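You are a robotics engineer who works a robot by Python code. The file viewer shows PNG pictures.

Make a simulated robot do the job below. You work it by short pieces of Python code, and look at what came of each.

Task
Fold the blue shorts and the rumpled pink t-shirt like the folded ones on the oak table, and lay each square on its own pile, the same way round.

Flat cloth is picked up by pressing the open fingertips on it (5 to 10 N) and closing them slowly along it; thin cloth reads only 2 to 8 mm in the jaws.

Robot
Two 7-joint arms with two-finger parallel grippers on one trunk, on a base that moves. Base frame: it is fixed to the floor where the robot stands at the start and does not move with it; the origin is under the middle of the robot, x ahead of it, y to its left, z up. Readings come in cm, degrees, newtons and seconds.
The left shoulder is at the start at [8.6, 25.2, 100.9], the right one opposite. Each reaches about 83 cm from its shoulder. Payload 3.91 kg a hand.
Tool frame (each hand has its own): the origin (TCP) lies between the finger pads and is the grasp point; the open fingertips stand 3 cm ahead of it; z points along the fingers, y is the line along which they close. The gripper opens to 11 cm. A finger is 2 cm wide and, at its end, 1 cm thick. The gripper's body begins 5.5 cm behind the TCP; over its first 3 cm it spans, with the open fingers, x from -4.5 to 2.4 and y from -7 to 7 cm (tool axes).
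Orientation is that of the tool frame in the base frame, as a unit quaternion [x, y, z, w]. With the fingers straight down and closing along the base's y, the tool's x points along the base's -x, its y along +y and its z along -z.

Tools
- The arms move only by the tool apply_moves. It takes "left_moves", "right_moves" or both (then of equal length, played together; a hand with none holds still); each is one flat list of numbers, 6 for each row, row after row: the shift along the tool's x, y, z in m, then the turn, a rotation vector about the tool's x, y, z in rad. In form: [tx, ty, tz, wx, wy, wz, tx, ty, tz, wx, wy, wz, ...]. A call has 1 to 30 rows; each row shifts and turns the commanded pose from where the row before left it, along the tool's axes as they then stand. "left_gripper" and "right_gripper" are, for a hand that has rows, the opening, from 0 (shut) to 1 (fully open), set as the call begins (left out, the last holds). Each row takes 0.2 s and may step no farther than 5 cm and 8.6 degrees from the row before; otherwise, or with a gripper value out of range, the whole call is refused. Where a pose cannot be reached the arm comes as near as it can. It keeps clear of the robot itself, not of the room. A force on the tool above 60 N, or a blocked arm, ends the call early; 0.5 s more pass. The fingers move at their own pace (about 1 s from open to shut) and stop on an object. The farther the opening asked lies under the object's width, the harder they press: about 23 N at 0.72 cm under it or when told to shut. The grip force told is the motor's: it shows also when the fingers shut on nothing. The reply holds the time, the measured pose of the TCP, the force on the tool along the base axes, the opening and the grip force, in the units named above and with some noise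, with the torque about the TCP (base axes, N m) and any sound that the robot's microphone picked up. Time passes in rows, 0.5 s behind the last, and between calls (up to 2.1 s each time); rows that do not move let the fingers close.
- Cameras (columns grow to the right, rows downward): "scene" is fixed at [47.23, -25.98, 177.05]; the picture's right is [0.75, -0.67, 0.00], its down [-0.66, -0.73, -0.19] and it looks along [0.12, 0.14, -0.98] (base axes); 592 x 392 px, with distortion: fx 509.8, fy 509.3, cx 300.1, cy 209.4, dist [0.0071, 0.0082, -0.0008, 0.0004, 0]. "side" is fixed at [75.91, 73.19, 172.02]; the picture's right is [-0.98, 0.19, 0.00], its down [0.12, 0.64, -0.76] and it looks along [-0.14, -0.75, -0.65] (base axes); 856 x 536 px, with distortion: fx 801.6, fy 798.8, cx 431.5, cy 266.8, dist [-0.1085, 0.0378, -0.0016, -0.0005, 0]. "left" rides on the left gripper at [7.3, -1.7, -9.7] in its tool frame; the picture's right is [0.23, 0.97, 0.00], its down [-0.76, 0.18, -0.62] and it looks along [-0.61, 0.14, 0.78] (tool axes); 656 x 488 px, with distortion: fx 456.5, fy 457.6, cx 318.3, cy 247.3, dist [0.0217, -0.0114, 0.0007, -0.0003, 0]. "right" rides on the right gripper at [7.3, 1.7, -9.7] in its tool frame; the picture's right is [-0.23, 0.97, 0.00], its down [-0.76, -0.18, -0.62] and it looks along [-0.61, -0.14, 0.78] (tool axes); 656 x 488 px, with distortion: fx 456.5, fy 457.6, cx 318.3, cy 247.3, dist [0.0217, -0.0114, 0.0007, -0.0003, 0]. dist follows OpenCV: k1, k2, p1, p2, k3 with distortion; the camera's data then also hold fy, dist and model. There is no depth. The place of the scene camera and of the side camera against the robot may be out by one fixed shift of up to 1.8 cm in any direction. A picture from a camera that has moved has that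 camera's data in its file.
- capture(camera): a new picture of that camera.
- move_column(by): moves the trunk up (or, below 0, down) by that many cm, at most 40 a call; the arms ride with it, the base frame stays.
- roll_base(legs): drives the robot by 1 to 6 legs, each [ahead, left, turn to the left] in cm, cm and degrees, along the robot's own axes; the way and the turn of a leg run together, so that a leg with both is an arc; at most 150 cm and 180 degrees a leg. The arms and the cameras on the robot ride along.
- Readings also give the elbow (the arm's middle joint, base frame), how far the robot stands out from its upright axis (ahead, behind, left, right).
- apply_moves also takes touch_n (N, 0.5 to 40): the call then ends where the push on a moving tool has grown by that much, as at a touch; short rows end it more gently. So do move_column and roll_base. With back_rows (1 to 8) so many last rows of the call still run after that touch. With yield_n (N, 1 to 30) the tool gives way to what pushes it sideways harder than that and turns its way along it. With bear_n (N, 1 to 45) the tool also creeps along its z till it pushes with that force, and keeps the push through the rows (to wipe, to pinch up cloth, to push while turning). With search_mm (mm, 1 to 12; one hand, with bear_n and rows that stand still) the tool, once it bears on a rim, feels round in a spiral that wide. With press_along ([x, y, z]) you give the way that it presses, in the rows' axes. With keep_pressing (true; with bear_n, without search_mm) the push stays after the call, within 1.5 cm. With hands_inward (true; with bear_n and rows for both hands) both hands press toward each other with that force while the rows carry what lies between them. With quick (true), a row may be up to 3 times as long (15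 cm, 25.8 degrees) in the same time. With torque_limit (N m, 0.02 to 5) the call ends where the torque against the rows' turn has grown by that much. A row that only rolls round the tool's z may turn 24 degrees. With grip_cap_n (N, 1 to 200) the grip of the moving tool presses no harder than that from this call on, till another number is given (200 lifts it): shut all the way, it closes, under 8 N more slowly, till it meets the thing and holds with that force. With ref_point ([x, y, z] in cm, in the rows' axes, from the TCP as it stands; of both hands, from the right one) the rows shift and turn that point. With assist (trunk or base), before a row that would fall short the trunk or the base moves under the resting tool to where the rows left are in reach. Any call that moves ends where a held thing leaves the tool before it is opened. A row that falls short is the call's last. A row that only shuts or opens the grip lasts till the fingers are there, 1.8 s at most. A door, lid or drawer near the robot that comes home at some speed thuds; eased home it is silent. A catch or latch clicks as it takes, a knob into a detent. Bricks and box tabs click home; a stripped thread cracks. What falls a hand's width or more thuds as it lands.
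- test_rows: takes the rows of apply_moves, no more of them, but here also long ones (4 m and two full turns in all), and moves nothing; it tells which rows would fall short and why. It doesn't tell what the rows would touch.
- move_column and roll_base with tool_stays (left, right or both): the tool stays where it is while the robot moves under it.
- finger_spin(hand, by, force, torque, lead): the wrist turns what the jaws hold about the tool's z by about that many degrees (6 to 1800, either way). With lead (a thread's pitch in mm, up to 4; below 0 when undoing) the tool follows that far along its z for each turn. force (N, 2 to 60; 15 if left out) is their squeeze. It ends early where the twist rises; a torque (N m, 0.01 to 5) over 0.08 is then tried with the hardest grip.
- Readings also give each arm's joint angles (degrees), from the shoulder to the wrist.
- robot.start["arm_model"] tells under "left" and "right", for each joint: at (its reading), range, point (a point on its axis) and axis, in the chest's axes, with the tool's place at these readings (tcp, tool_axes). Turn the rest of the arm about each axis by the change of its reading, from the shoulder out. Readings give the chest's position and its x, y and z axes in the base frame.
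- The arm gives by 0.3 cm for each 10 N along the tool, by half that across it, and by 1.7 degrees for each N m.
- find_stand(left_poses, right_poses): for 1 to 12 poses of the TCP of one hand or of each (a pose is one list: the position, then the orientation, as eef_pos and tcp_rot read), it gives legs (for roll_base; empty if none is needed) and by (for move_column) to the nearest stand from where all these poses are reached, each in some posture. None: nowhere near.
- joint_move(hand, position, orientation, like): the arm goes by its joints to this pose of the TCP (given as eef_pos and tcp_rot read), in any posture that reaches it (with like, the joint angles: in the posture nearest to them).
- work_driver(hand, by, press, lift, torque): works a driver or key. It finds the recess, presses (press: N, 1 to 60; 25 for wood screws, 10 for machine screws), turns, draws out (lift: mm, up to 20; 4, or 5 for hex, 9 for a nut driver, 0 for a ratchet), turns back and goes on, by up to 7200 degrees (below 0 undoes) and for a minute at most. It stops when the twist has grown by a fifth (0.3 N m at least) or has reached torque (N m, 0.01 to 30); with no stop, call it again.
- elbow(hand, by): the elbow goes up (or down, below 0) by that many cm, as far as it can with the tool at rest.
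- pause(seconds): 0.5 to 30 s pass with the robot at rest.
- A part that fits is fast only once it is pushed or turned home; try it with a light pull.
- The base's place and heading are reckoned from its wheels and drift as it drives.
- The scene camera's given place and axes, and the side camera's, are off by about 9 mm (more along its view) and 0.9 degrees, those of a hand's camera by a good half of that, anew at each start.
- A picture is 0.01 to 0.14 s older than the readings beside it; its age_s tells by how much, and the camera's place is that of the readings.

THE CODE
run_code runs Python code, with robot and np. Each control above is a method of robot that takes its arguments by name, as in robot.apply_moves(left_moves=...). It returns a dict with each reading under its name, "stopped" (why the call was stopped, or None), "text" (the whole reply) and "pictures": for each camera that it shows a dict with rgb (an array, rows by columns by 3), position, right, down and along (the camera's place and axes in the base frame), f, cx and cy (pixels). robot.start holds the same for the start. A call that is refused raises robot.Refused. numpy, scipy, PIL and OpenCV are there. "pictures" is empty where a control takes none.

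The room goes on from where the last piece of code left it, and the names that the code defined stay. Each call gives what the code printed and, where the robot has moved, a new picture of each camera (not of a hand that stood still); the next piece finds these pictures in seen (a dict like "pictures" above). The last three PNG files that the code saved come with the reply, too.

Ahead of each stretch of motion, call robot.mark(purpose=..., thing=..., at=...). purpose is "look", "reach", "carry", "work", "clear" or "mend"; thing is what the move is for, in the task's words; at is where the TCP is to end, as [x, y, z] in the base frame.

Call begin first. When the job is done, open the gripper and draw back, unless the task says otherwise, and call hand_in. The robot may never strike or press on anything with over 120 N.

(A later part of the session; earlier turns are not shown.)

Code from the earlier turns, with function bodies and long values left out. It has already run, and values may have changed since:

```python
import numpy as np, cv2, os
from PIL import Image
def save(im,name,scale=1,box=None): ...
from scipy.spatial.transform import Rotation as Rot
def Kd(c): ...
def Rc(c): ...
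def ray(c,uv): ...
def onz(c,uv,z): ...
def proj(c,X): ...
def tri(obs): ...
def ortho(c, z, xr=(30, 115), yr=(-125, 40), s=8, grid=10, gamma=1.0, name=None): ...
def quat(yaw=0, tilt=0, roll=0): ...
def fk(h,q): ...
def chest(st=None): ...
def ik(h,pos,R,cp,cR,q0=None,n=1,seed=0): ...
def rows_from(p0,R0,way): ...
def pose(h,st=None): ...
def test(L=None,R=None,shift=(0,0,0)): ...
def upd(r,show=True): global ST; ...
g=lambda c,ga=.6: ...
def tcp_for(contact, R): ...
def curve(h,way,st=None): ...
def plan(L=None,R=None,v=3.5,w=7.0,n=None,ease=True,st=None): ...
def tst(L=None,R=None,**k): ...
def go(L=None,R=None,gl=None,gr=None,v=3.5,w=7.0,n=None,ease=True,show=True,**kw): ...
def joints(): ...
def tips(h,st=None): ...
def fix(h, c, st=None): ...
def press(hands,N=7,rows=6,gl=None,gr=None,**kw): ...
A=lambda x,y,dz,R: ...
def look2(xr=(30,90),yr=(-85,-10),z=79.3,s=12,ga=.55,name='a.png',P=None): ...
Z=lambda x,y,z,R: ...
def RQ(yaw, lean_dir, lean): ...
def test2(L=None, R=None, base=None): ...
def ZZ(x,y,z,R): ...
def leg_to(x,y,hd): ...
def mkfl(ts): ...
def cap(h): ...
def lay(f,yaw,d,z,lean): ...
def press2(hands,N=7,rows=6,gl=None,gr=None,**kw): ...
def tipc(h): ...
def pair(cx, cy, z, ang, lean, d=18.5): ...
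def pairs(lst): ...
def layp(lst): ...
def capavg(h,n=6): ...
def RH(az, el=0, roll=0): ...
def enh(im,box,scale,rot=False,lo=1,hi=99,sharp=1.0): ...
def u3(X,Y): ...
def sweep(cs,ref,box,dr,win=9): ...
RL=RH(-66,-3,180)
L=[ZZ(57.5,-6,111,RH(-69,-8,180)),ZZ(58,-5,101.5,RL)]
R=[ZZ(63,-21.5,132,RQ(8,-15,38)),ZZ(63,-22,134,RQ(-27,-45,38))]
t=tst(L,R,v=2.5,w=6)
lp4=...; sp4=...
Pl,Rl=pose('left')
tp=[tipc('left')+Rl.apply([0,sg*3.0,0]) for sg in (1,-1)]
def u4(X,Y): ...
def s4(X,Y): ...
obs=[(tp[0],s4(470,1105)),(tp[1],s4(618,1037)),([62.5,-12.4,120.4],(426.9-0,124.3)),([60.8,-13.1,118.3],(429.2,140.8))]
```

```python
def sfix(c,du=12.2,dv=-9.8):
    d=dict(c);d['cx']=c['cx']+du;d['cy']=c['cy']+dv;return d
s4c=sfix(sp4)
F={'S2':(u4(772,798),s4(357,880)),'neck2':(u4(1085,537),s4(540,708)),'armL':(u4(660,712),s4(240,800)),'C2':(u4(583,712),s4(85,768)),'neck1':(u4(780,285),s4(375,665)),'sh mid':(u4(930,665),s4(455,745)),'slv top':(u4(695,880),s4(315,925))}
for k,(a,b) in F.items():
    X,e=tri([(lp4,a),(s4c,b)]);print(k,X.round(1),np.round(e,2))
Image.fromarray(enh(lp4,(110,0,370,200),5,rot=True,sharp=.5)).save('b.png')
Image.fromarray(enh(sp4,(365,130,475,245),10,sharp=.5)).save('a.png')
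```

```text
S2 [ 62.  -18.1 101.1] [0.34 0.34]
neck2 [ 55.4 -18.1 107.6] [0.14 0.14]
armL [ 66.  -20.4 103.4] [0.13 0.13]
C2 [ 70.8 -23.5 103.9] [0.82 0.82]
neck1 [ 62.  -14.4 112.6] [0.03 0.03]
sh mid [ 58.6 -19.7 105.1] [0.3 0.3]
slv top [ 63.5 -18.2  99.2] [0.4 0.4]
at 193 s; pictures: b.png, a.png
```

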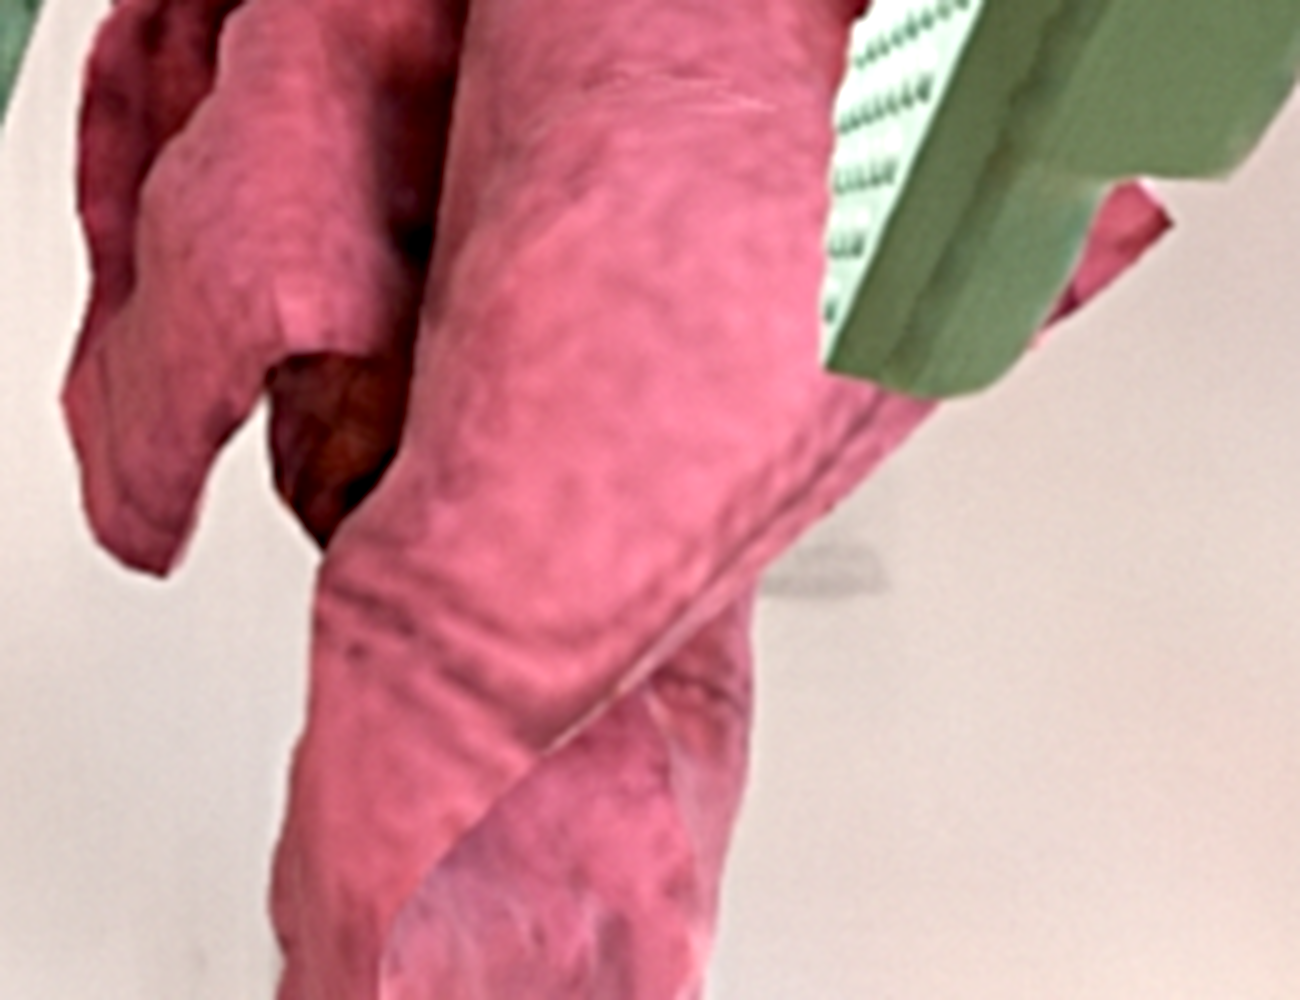

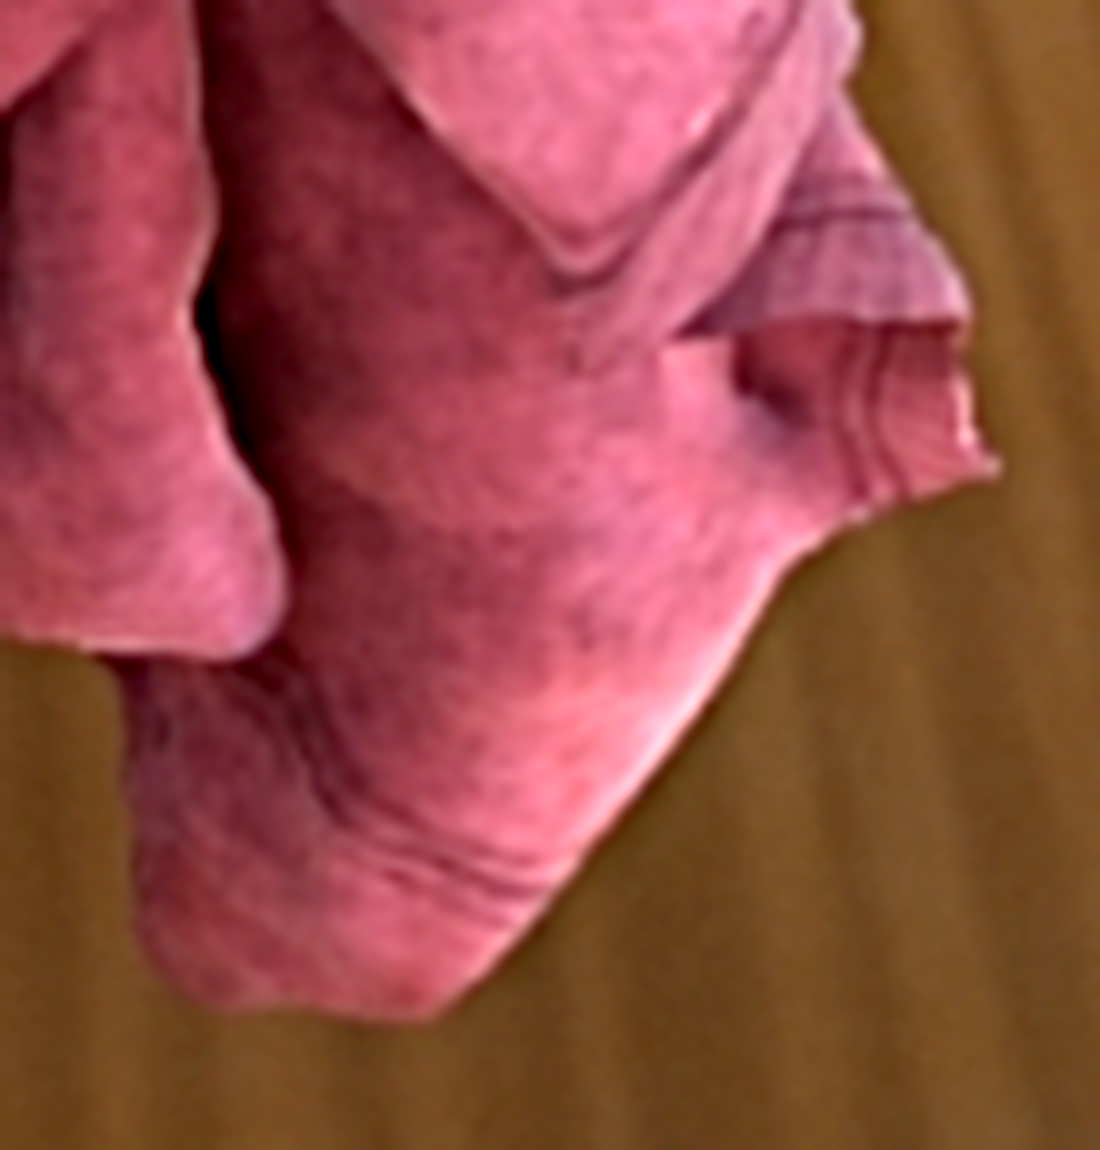

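```python
for R in ([ZZ(64,-25,134,RQ(-62,-80,38))],[ZZ(64,-25,134,RQ(-62,-62,38))],[ZZ(64,-25,134,RQ(-55,-60,38))]):
    print(tst(None,R,v=3)[:300])
for az,el in ((-50,25),(-45,25),(-55,25),(-40,20)):
    RL=RH(az,el,180);S2=np.array([65.3,-21.5,102.4]);p=S2-7*RL.apply([0,0,1])
    L=[ZZ(*p,RL),ZZ(*(S2+2.5*RL.apply([0,0,1])),RL)]
    print(el,az,p.round(1),tst(L,None,v=3)[:300])
joints()
```

```text
7 rows: every row is in reach
7 rows: every row is in reach
6 rows: every row is in reach
25 -50 [ 61.2 -16.6  99.4] 10 rows: every row is in reach
25 -45 [ 60.8 -17.   99.4] 11 rows: every row is in reach
25 -55 [ 61.7 -16.3  99.4] 10 rows: every row is in reach
20 -40 [ 60.3 -17.3 100. ] 11 rows: every row is in reach
left [31.2, 54.6, -40.5, 122.7, 119.6, -17.1, -68.8] elbow [27.68, 37.29, 103.21]
right [156.9, 6.2, -106.2, 81.5, 105.8, -104.5, 89.4] elbow [39.9, -40.01, 148.31]
chest [17.05, -13.78, 123.13] base [16.27, -13.81, -0.8]
at 193 s; pictures: scene, side
```

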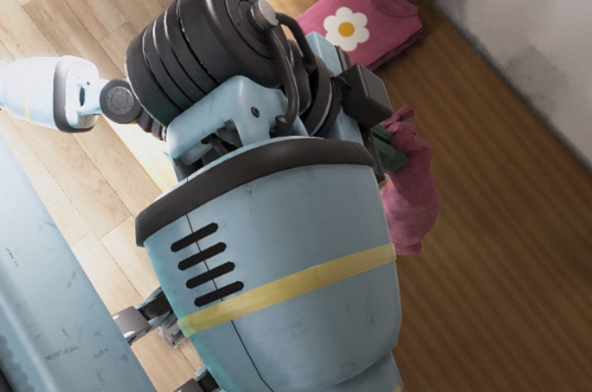

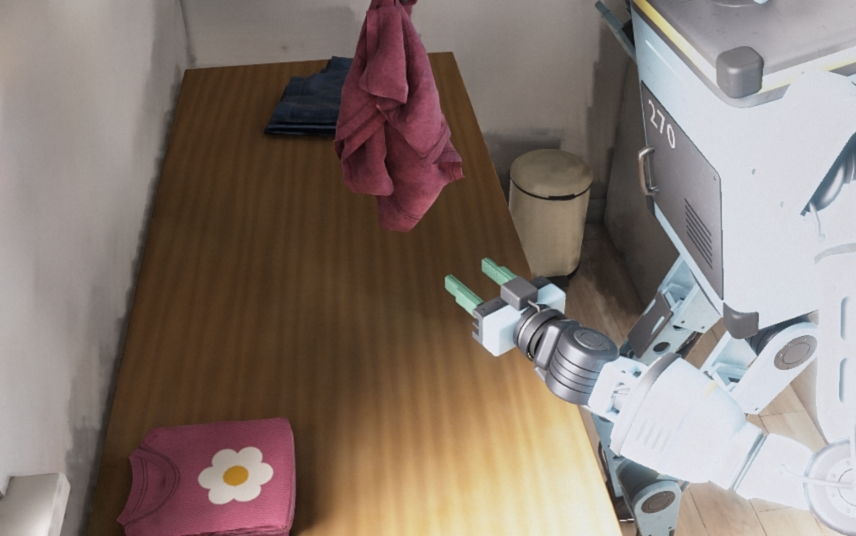

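```python
RL=RH(-46,22,180);S2=np.array([64.8,-21.0,102.2]);p=S2-7*RL.apply([0,0,1])
L=[ZZ(*p,RL)];R=[ZZ(64,-25,134,RQ(-62,-80,38))]
t=tst(L,R,v=2.5,w=5);print(t[:300])
if 'short' not in t:
    r=go(L,R,gl=4.5,v=2.5,w=5)
    robot.pause(seconds=.6)
    lp5=capavg('left',4);sp5=sfix(capavg('side',8))
    Image.fromarray(enh(lp5,(50,0,570,370),2.5,rot=True,sharp=.6)).save('b.png')
    Image.fromarray(enh(sp5,(330,60,520,320),4,sharp=.6)).save('a.png')
```

```text
9 rows: every row is in reach
t 195.0 L [58.29, -14.3, 98.59] F[0.4, -1.0, -0.4] gap 4.5 g 0.1 | R [63.64, -23.18, 136.43] F[-0.4, 0.8, -1.2] gap 0.34 g 23.1 | stopped: None
    ["left joints allow a turn about the tool's z of: [10.0, -320.0]", "right joints allow a turn about the tool's z of: [0.0, -270.0]", 'stops so far: 1']
at 197 s; pictures: scene, right, left, side, b.png, a.png
```

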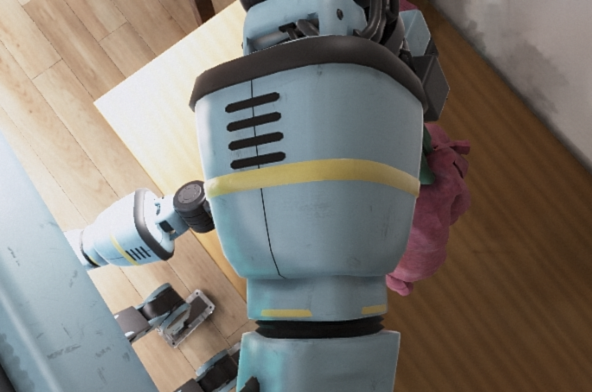

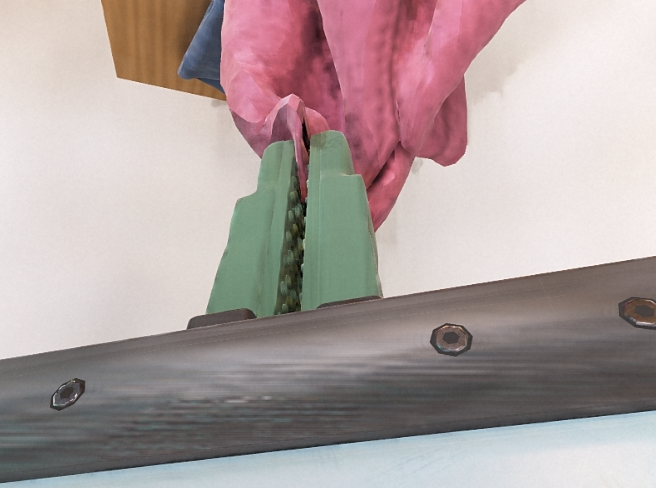

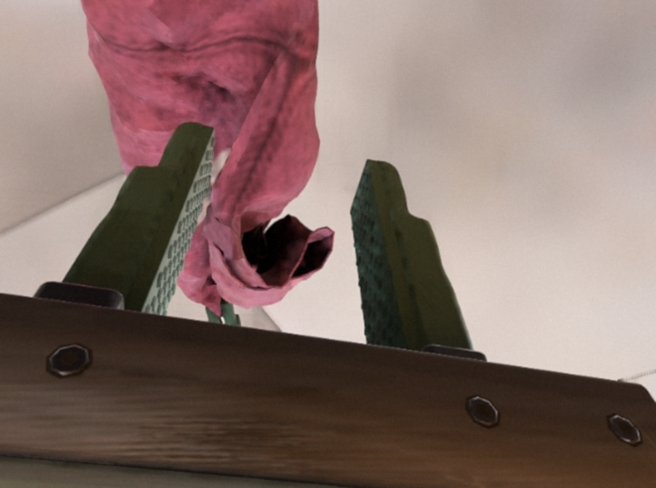

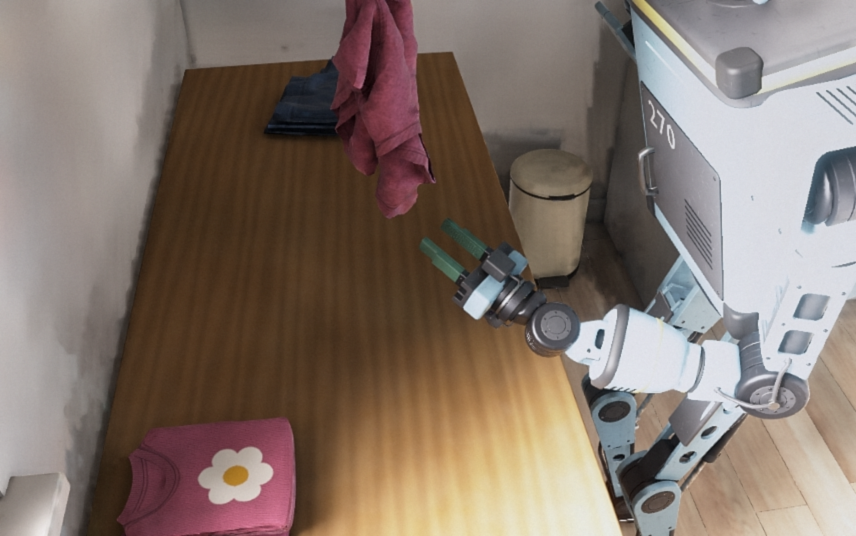

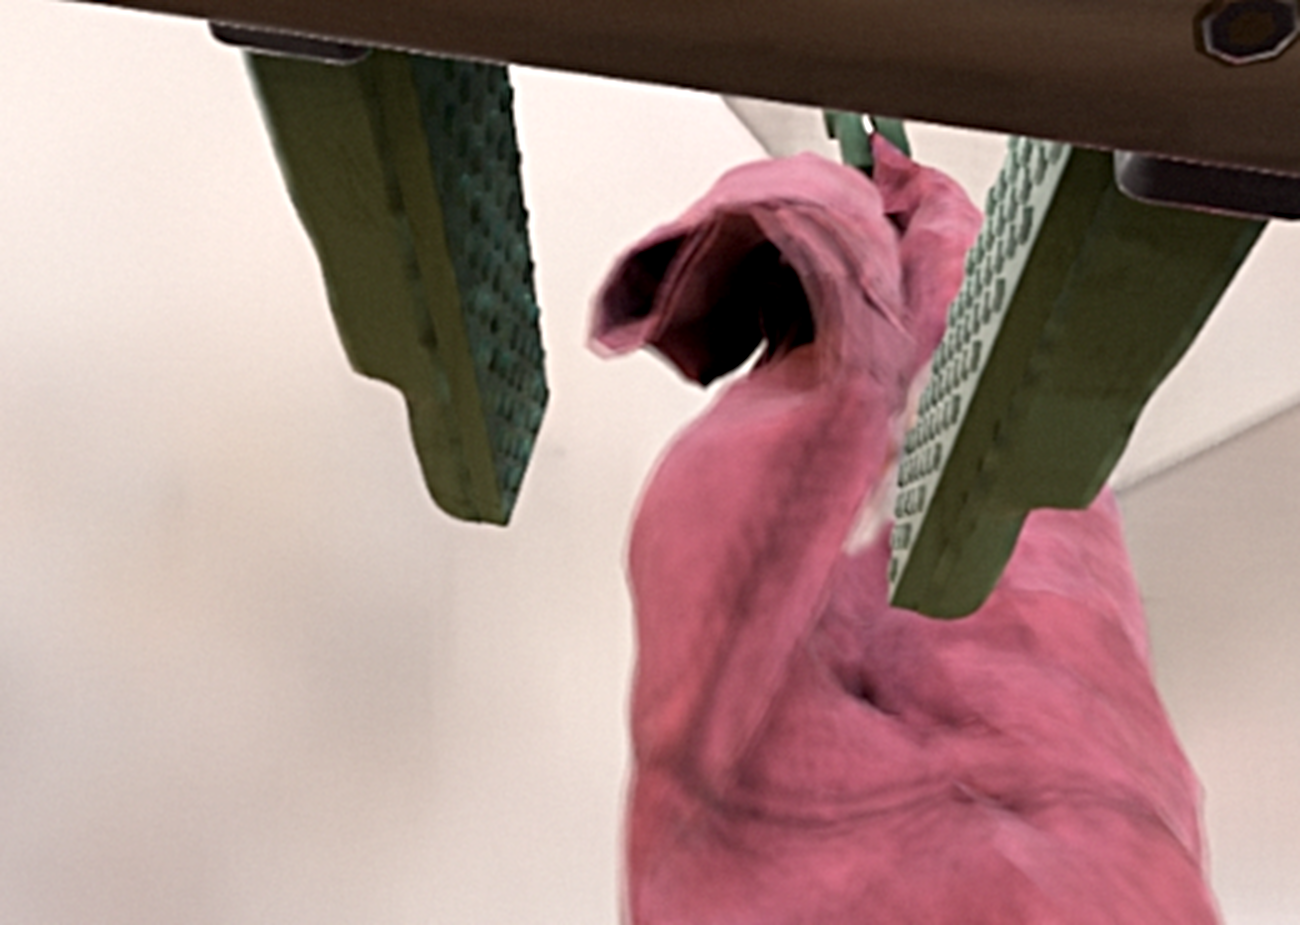

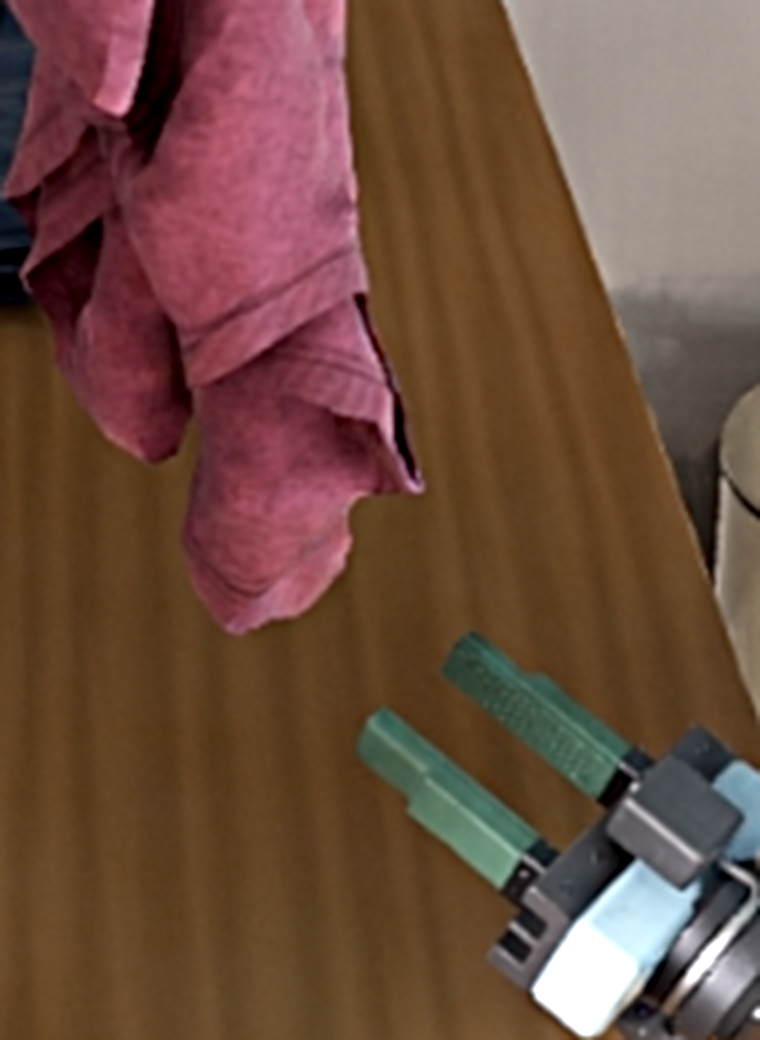

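```python
def s5(X,Y): return (330+X/4,60+Y/4)
Pl,Rl=pose('left')
for sg in (1,-1): print(proj(sp5,tipc('left')+Rl.apply([0,sg*2.75,0])).round(1))
print(s5(375,733),s5(462,657))
for k,(a,b) in {'S2':(u4(690,775),s5(278,595)),'neck2':(u4(905,335),s5(422,488)),'neck1':(u4(600,350),s5(195,385)),'collar base':(u4(850,400),s5(358,497))}.items():
    X,e=tri([(lp5,a),(sp5,b)]);print(k,X.round(1),np.round(e,2),Rl.inv().apply(X-tipc('left')).round(1))
print(Rot.from_euler('z',-35,degrees=True).apply(np.array([62,-18.1,101.1])-[63,-22,0])+[64,-25,0])
```

```text
[424.  241.8]
[446.1 222.6]
(423.75, 243.25) (445.5, 224.25)
S2 [ 64.7 -21.3 100.9] [0. 0.] [ 1.4 -0.3  6.6]
neck2 [ 59.4 -19.  106.7] [0.25 0.25] [-6.  -2.5  3.9]
neck1 [ 67.6 -18.1 112.5] [0.01 0.01] [-9.5  4.  10.8]
collar base [ 61.3 -19.5 106.4] [0.62 0.62] [-5.  -1.5  5.4]
[ 65.42 -21.23 101.1 ]
at 197 s; pictures: none, as the robot has not moved
```

```python
Pl,Rl=pose('left')
tgt=tipc('left')+Rl.apply([0.3,-0.4,9.2])
L=[ZZ(*tgt,Rl)]
t=tst(L,None,v=2.0);print(t[:300],tgt)
if 'short' not in t:
    r=go(L,None,gl=4.2,v=2.0)
    lp6=capavg('left',2)
    Image.fromarray(enh(lp6,(50,0,570,370),2.5,rot=True,sharp=.6)).save('b.png')
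    Image.fromarray(enh(cap('side'),(330,60,520,320),4,sharp=.3)).save('a.png')
```

```text
7 rows: every row is in reach [ 65.94 -22.78 102.91]
t 198.6 L [64.03, -20.8, 101.77] F[0.7, -0.8, -0.8] gap 4.19 g 0.0 | R [63.67, -23.2, 136.39] F[-0.2, 0.8, -1.2] gap 0.34 g 22.8 | stopped: None
    ["left joints allow a turn about the tool's z of: [0.0, -320.0]", 'stops so far: 1']
at 199 s; pictures: scene, left, side, b.png, a.png
```

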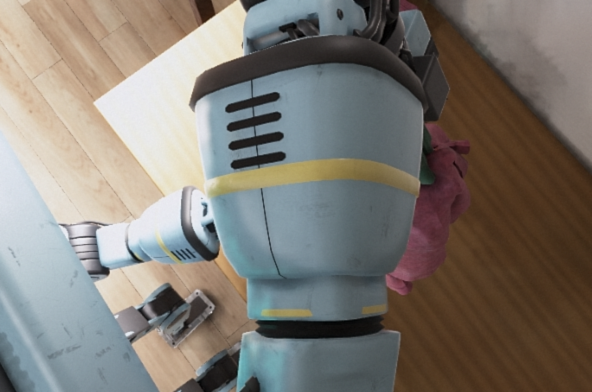

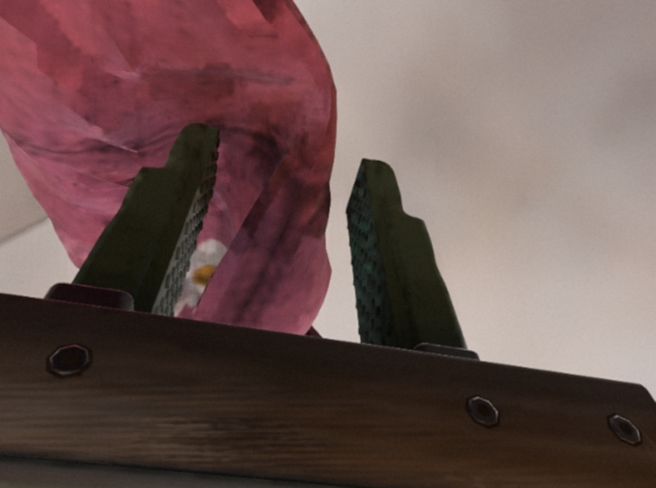

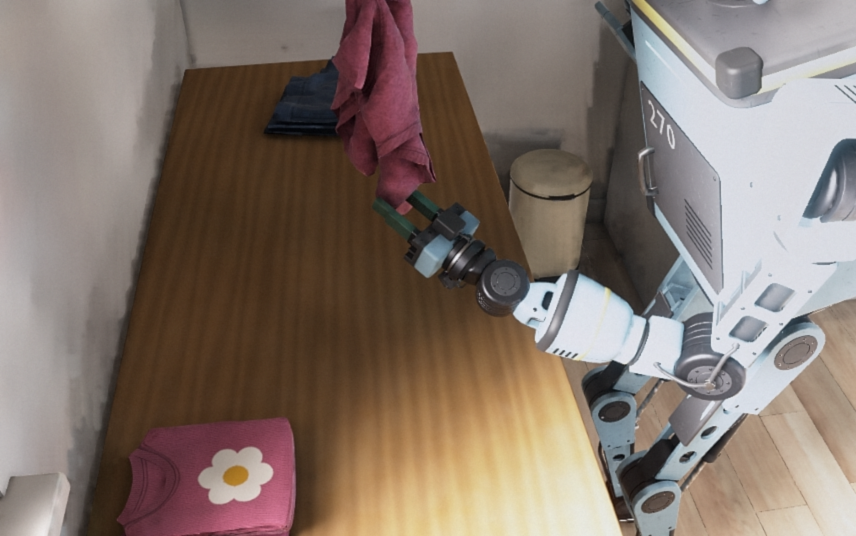

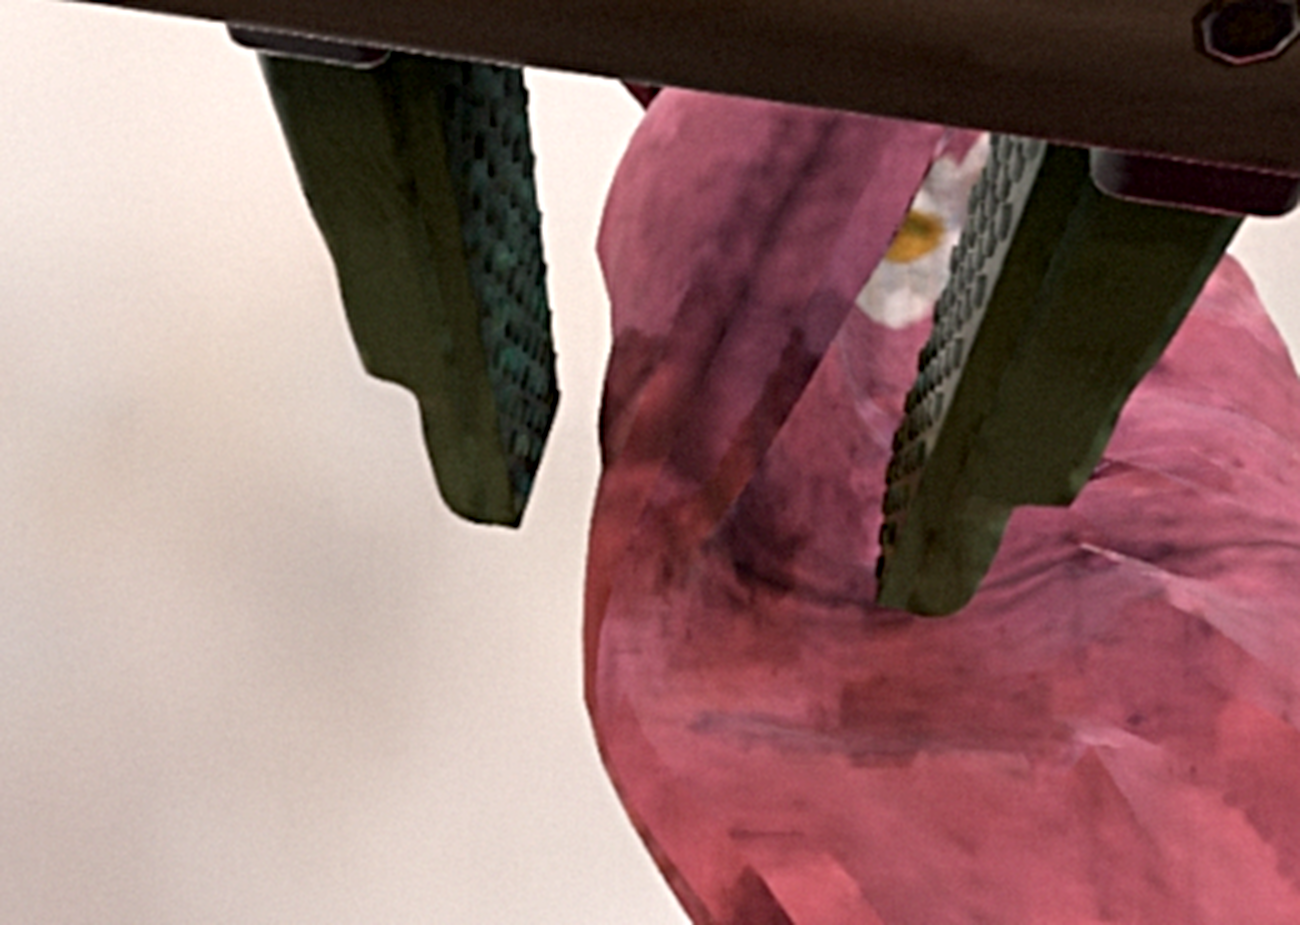

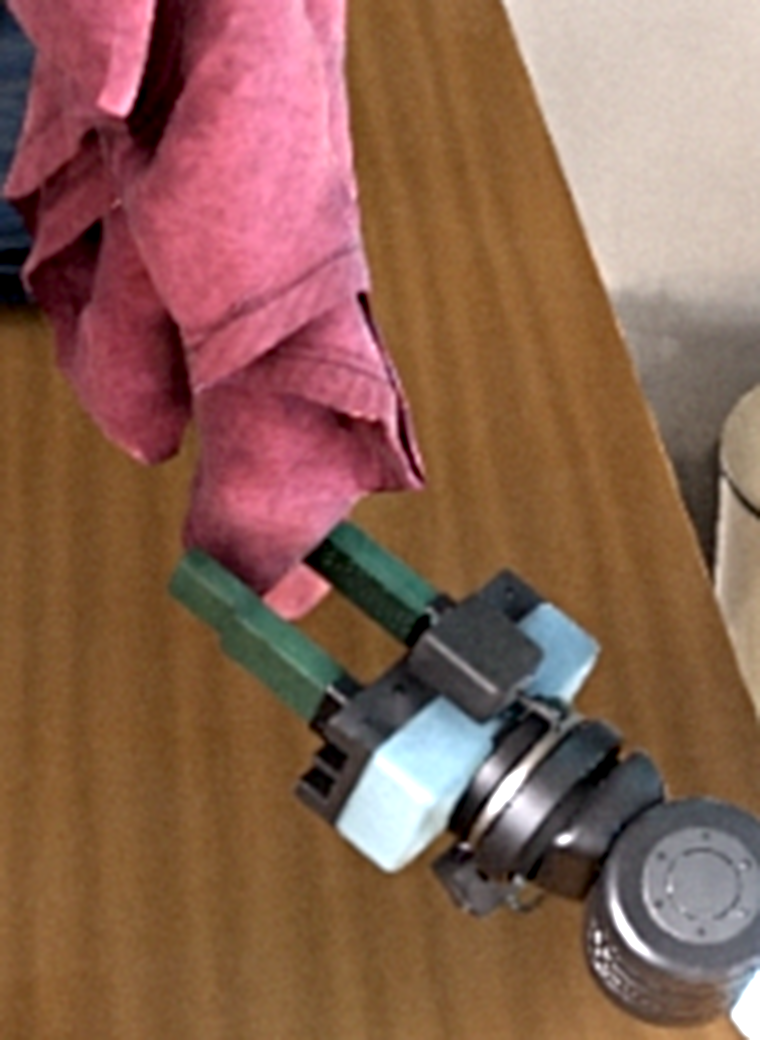

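```python
r=upd(robot.apply_moves(left_moves=[0.]*6*5,left_gripper=0))
lp6=cap('left');Image.fromarray(enh(lp6,(50,0,570,370),2,rot=True,sharp=.3)).save('b.png')
joints()
```

```text
t 200.1 L [64.03, -20.81, 101.78] F[0.8, -0.6, -1.0] gap 0.25 g 22.9 | R [63.66, -23.19, 136.4] F[-0.3, 0.8, -0.8] gap 0.34 g 22.9 | stopped: None
    ["left joints allow a turn about the tool's z of: [0.0, -320.0]", 'stops so far: 1']
left [20.6, -6.3, -27.4, 96.7, 114.5, -18.8, -112.0] elbow [24.88, 6.31, 89.99]
right [156.6, -5.0, -122.7, 59.5, 118.9, -115.3, 103.1] elbow [40.6, -33.9, 147.2]
chest [17.05, -13.76, 123.07] base [16.26, -13.81, -0.8]
at 200 s; pictures: scene, left, side, b.png
```

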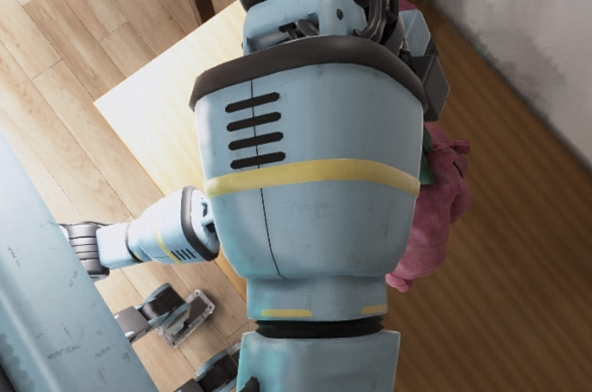

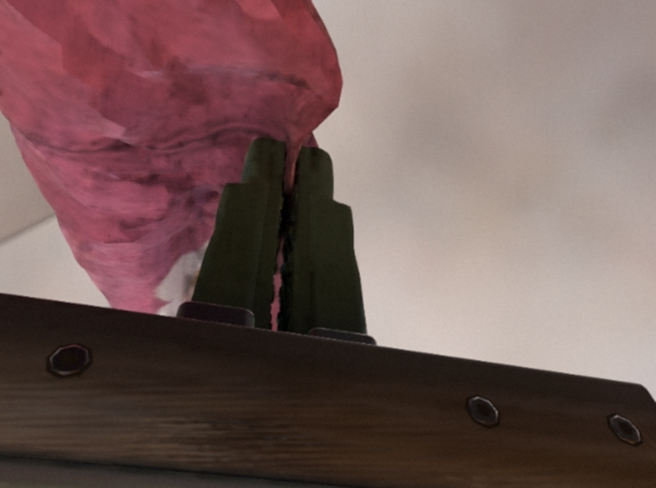

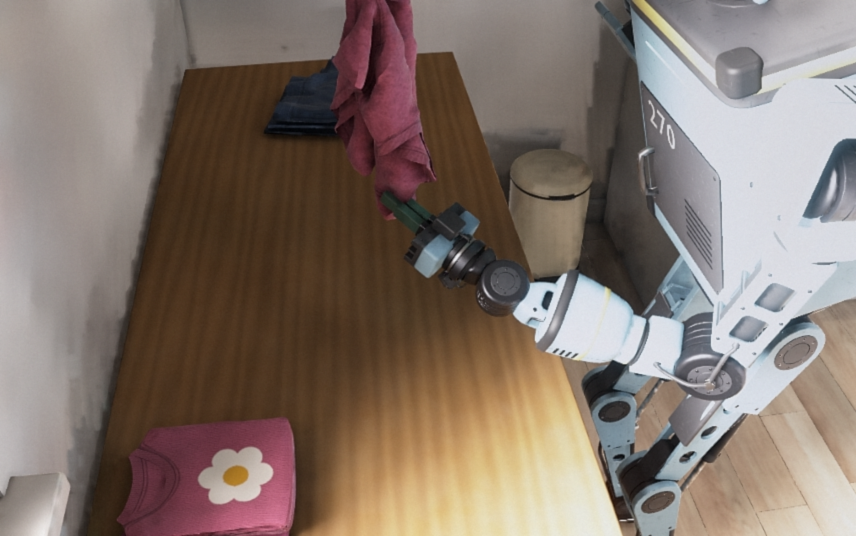

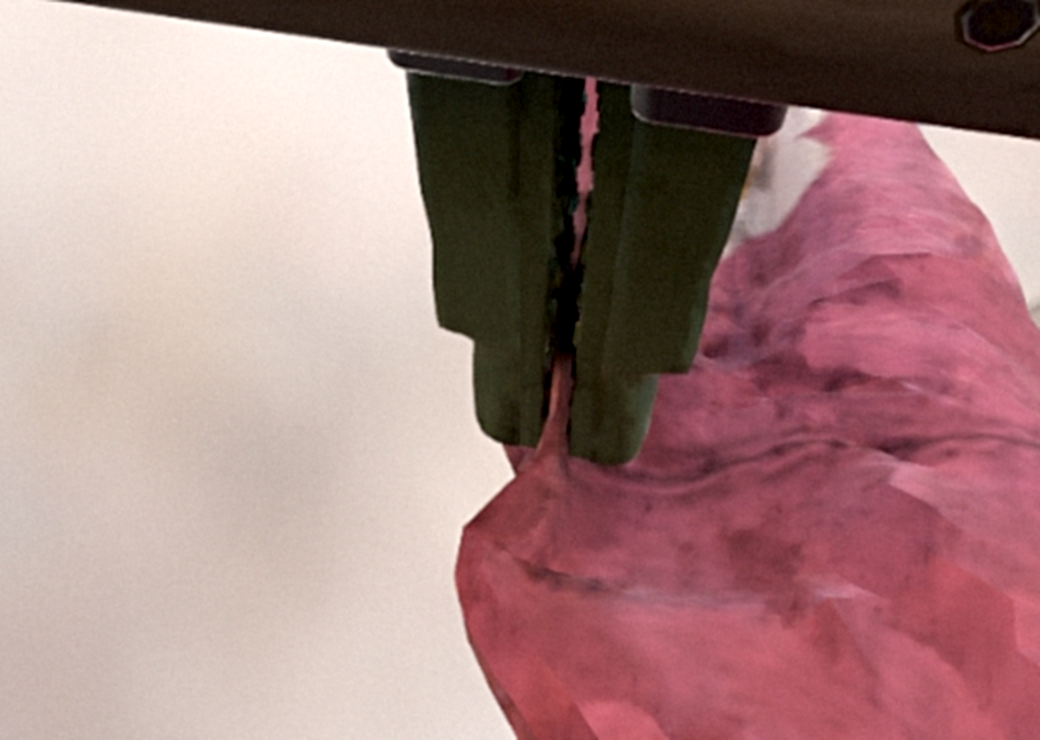

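```python
L=[ZZ(65,-12,108,RH(-55,-12,180)),ZZ(63,-4,120,RQ(-80,-55,48))]
R=[ZZ(63,-30,128,RQ(0,-15,30)),ZZ(62,-32,115,RQ(65,50,40))]
t=tst(L,R,v=2.5,w=7);print(t[:600])
o=plan(L,R,2.5,7,None,True)
def path(h,rows):
    p,r_=pose(h);out=[]
    for q in rows:
        p=p+r_.apply(q[:3]*100);r_=r_*Rot.from_rotvec(q[3:]);out.append(p+3*r_.apply([0,0,1]))
    return np.array(out)
a=path('left',o['left']);b=path('right',o['right']);print(np.linalg.norm(a-b,axis=1).round(1))
```

```text
21 rows: left hand would fall short: row 17, 18, 19, 20 (row 17: joint 3, 5 at its end (1 is at the shoulder); short by 0.5 cm and 1.0 degrees; another posture of the arm reaches the last pose; with assist the robot looks for a place from which the rows are in reach)
[31.1 30.8 30.3 29.9 29.4 28.9 28.4 28.  27.5 27.1 26.7 26.3 26.  25.7 25.5 25.6 25.8 26.3 27.1 28.  28.5]
at 200 s; pictures: scene, side
```

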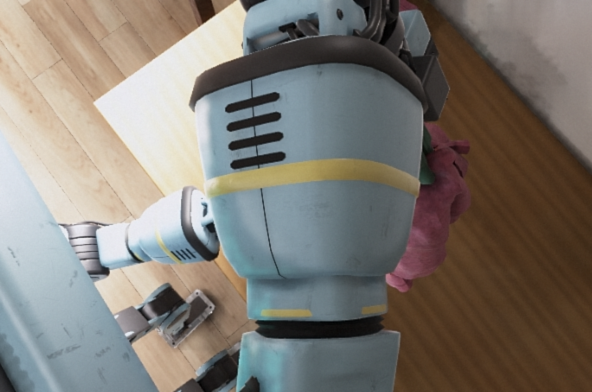

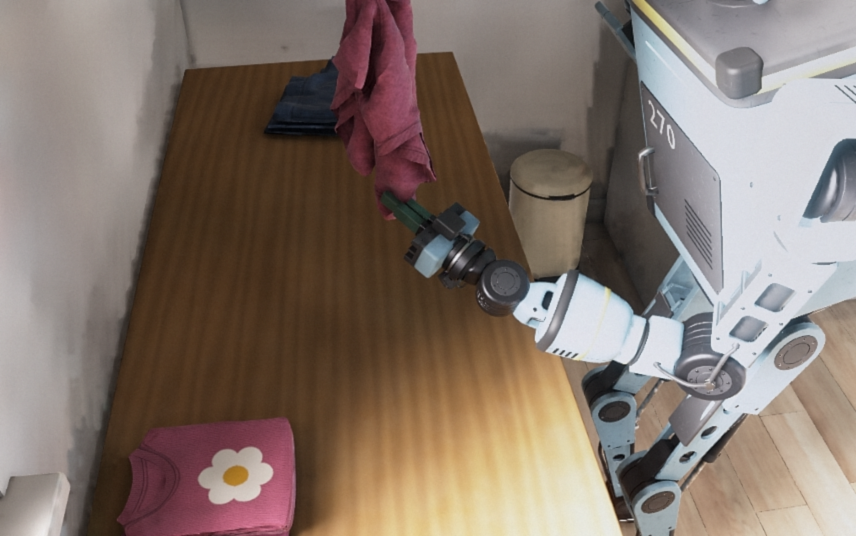

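```python
print([j['range'] for j in robot.start['arm_model']['left']['joints']] if 'joints' in robot.start['arm_model']['left'] else robot.start['arm_model']['left'])
for L in ([ZZ(62,-10,106,RH(-66,-8,180)),ZZ(62,-4,120,RQ(-80,-60,52))],
          [ZZ(62,-10,106,RH(-66,-8,180)),ZZ(62,-4,120,RH(-70,-38,180))],
          [ZZ(63,-11,107,RH(-66,-15,180)),ZZ(63,-4,120,RQ(-70,-55,45))],
          [ZZ(63,-11,107,RH(-66,-15,180)),ZZ(63,-4,118,RQ(-75,-50,35))]):
    print(tst(L,R,v=2.5,w=7)[:300])
```

```text
{'at': [151.7, 7.42, -91.13, 79.33, 115.18, -96.85, 73.52], 'range': [[-66.0, 170.0], [-23.0, 147.0], [-147.0, 147.0], [2.0, 144.0], [-164.0, 164.0], [-115.0, 115.0], [-172.0, 172.0]], 'point': [[2.0, 18.2, 0.0], [2.0, 25.2, 0.0], [6.69, 26.49, 8.72], [17.88, 26.52, 29.37], [20.84, 18.11, 34.48], [24.27, -1.74, 40.0], [27.47, -1.74, 35.53]], 'axis': [[0.0, -1.0, 0.0], [-0.8804, 0.0, 0.4741], [-0.4702, -0.1292, -0.8731], [0.8791, 0.0195, -0.4763], [-0.1643, 0.9504, -0.2643], [-0.779, -0.2893, -0.5563], [-0.5813, 0.0003, 0.8137]], 'slides': [False, False, False, False, False, False, False], 'tcp': [35.32, -1.75, 24.54], 'tool_axes': [[-0.8137, -0.0059, -0.5813], [-0.0046, 1.0, -0.0037], [0.5813, -0.0003, -0.8137]]}
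21 rows: every row is in reach
21 rows: every row is in reach
21 rows: every row is in reach
21 rows: every row is in reach
at 200 s; pictures: scene, side
```

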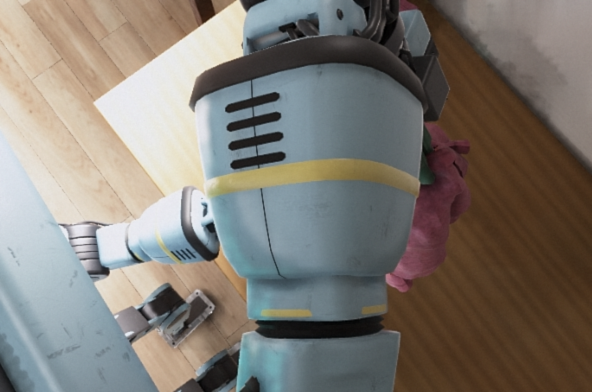

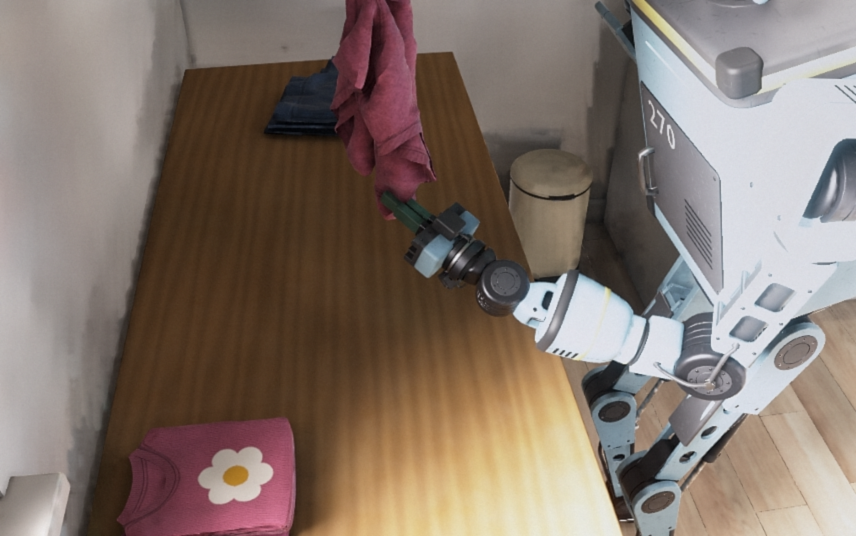

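```python
L=[ZZ(63.5,-12,108,RH(-66,-15,180)),ZZ(63,-4,122,RQ(-72,-58,42))]
R=[ZZ(63,-30,128,RQ(0,-15,30)),ZZ(62,-32,115,RQ(65,50,40))]
t=tst(L,R,v=2.5,w=7);print(t[:300])
o=plan(L,R,2.5,7,None,True);d=np.linalg.norm(path('left',o['left'])-path('right',o['right']),axis=1);print(d.max())
if 'short' not in t and d.max()<31.3:
    robot.mark(purpose="work",thing="pink t-shirt: raise the shoulder, open the shirt between the hands",at=[62,-2,124])
    r=go(L,R,v=2.5,w=7)
    robot.pause(seconds=.6)
    sp=capavg('side',6)
    Image.fromarray(enh(sp,(280,20,580,400),3,sharp=.4)).save('a.png')
    joints()
```

```text
21 rows: every row is in reach
31.134891516805197
t 204.9 L [61.9, -2.25, 124.2] F[0.4, -0.1, 0.2] gap 0.25 g 23.1 | R [60.79, -33.48, 117.27] F[-0.5, -1.4, -1.6] gap 0.34 g 22.8 | stopped: None
    ["left joints allow a turn about the tool's z of: [170.0, -200.0]", "right joints allow a turn about the tool's z of: [190.0, -160.0]", 'stops so far: 1']
left [166.5, 39.3, -137.9, 115.9, 137.5, -31.8, -25.0] elbow [34.69, 30.7, 145.2]
right [131.2, 62.7, -102.7, 123.3, 98.2, -52.8, -4.0] elbow [34.41, -67.51, 129.71]
chest [17.04, -13.75, 123.08] base [16.26, -13.81, -0.8]
at 207 s; pictures: scene, right, left, side, a.png
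```

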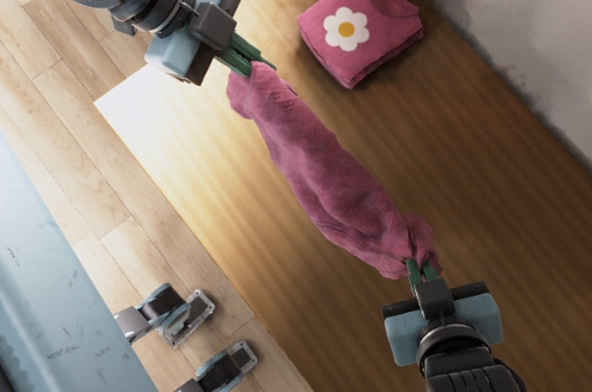

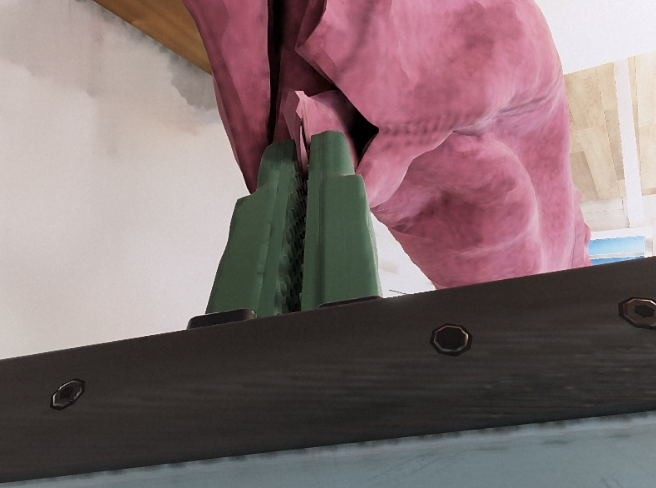

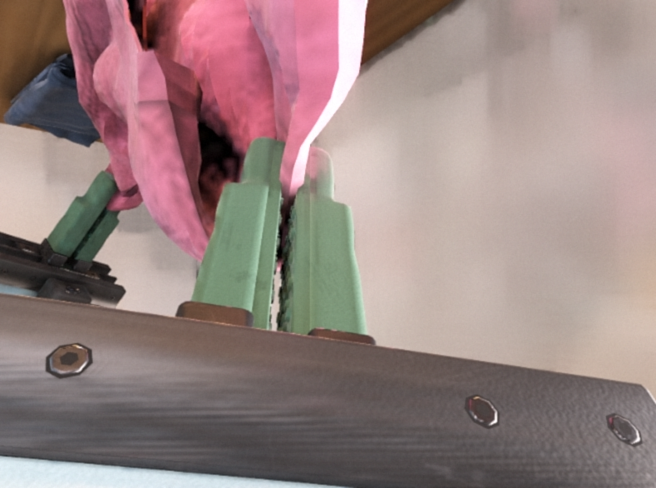

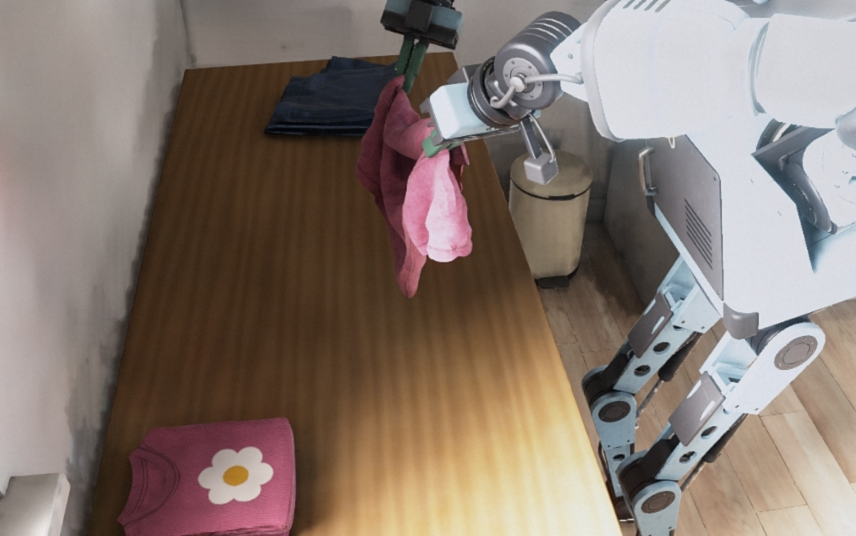

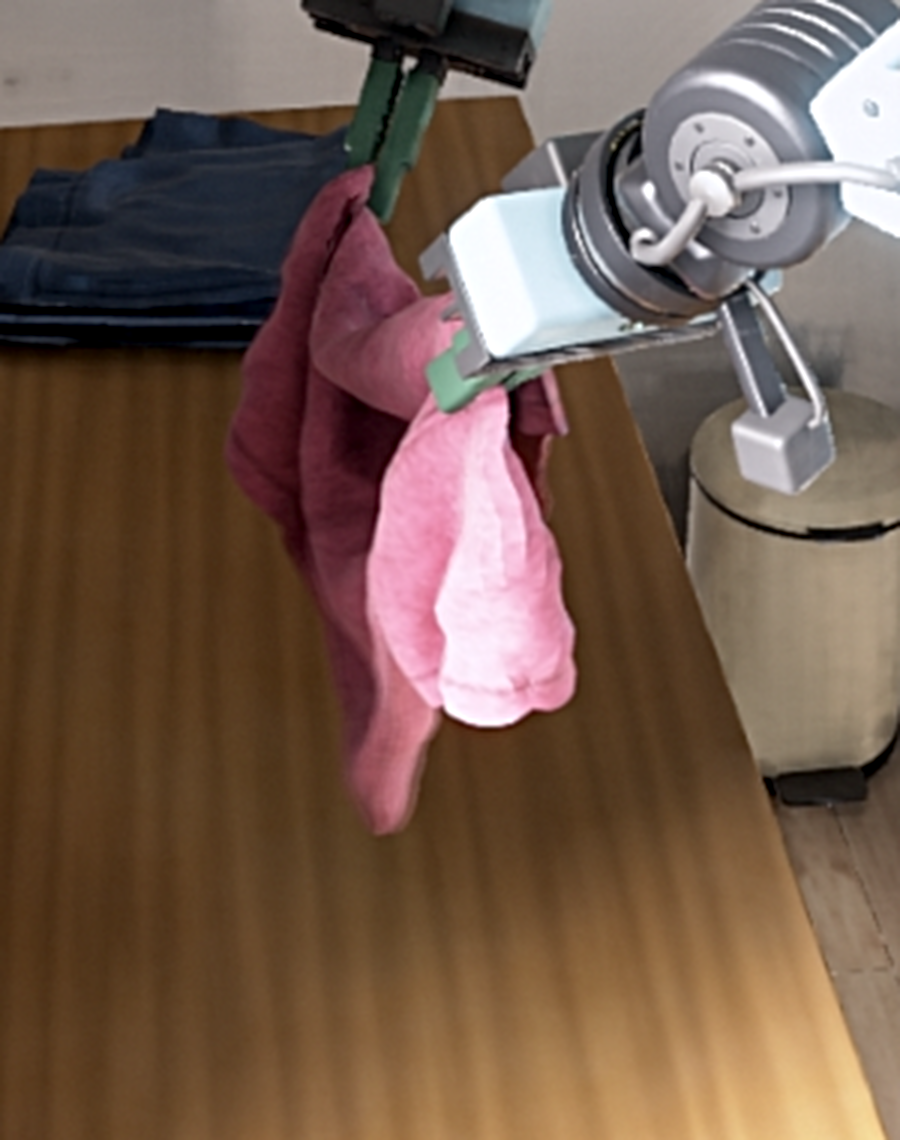

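```python
Pr,Rr=pose('right');Pl,Rl=pose('left')
robot.mark(purpose="reach",thing="pink t-shirt: let go of the side, go for the second shoulder",at=[56,-29,102])
r=upd(robot.apply_moves(right_moves=[0.]*6*2+[0,0,-.015,0,0,0]*2,right_gripper=5/11))
R=[ZZ(59,-33,112,RQ(68,58,55)),ZZ(57,-26,102,RH(72,-12,180))]
L=[ZZ(63,-4,124,Rl),ZZ(63,-4,125,Rl)]
t=tst(L,R,v=3,w=7);print(t[:300])
if 'short' not in t:
    r=go(L,R,v=3,w=7)
    robot.pause(seconds=1.5)
    sp=sfix(capavg('side',4));rp1=capavg('right',3)
    Image.fromarray(enh(sp,(280,80,580,420),3,sharp=.4)).save('a.png')
    Image.fromarray(enh(rp1,(80,0,600,370),2.5,rot=True,sharp=.6)).save('b.png')
    joints()
```

```text
t 209.1 L [61.87, -2.29, 124.18] F[0.2, 0.1, -0.4] gap 0.25 g 22.8 | R [59.48, -35.02, 119.63] F[-0.7, -1.4, -1.4] gap 4.96 g 0.1 | stopped: None
    ["right joints allow a turn about the tool's z of: [180.0, -160.0]", 'stops so far: 1']
9 rows: every row is in reach
t 211.6 L [61.87, -2.25, 127.26] F[0.3, 0.0, -0.3] gap 0.25 g 23.3 | R [56.1, -28.71, 102.62] F[0.1, -2.7, -1.8] gap 4.96 g 0.1 | stopped: None
    ["left joints allow a turn about the tool's z of: [170.0, -200.0]", "right joints allow a turn about the tool's z of: [270.0, -120.0]", 'stops so far: 1']
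left [158.5, 45.3, -122.1, 113.0, 126.2, -43.7, -15.0] elbow [36.2, 33.0, 141.69]
right [69.7, 68.1, -79.4, 122.0, 155.6, -17.5, -92.6] elbow [30.72, -69.0, 114.1]
chest [17.06, -13.77, 123.06] base [16.26, -13.81, -0.8]
at 215 s; pictures: scene, right, left, side, a.png, b.png
```

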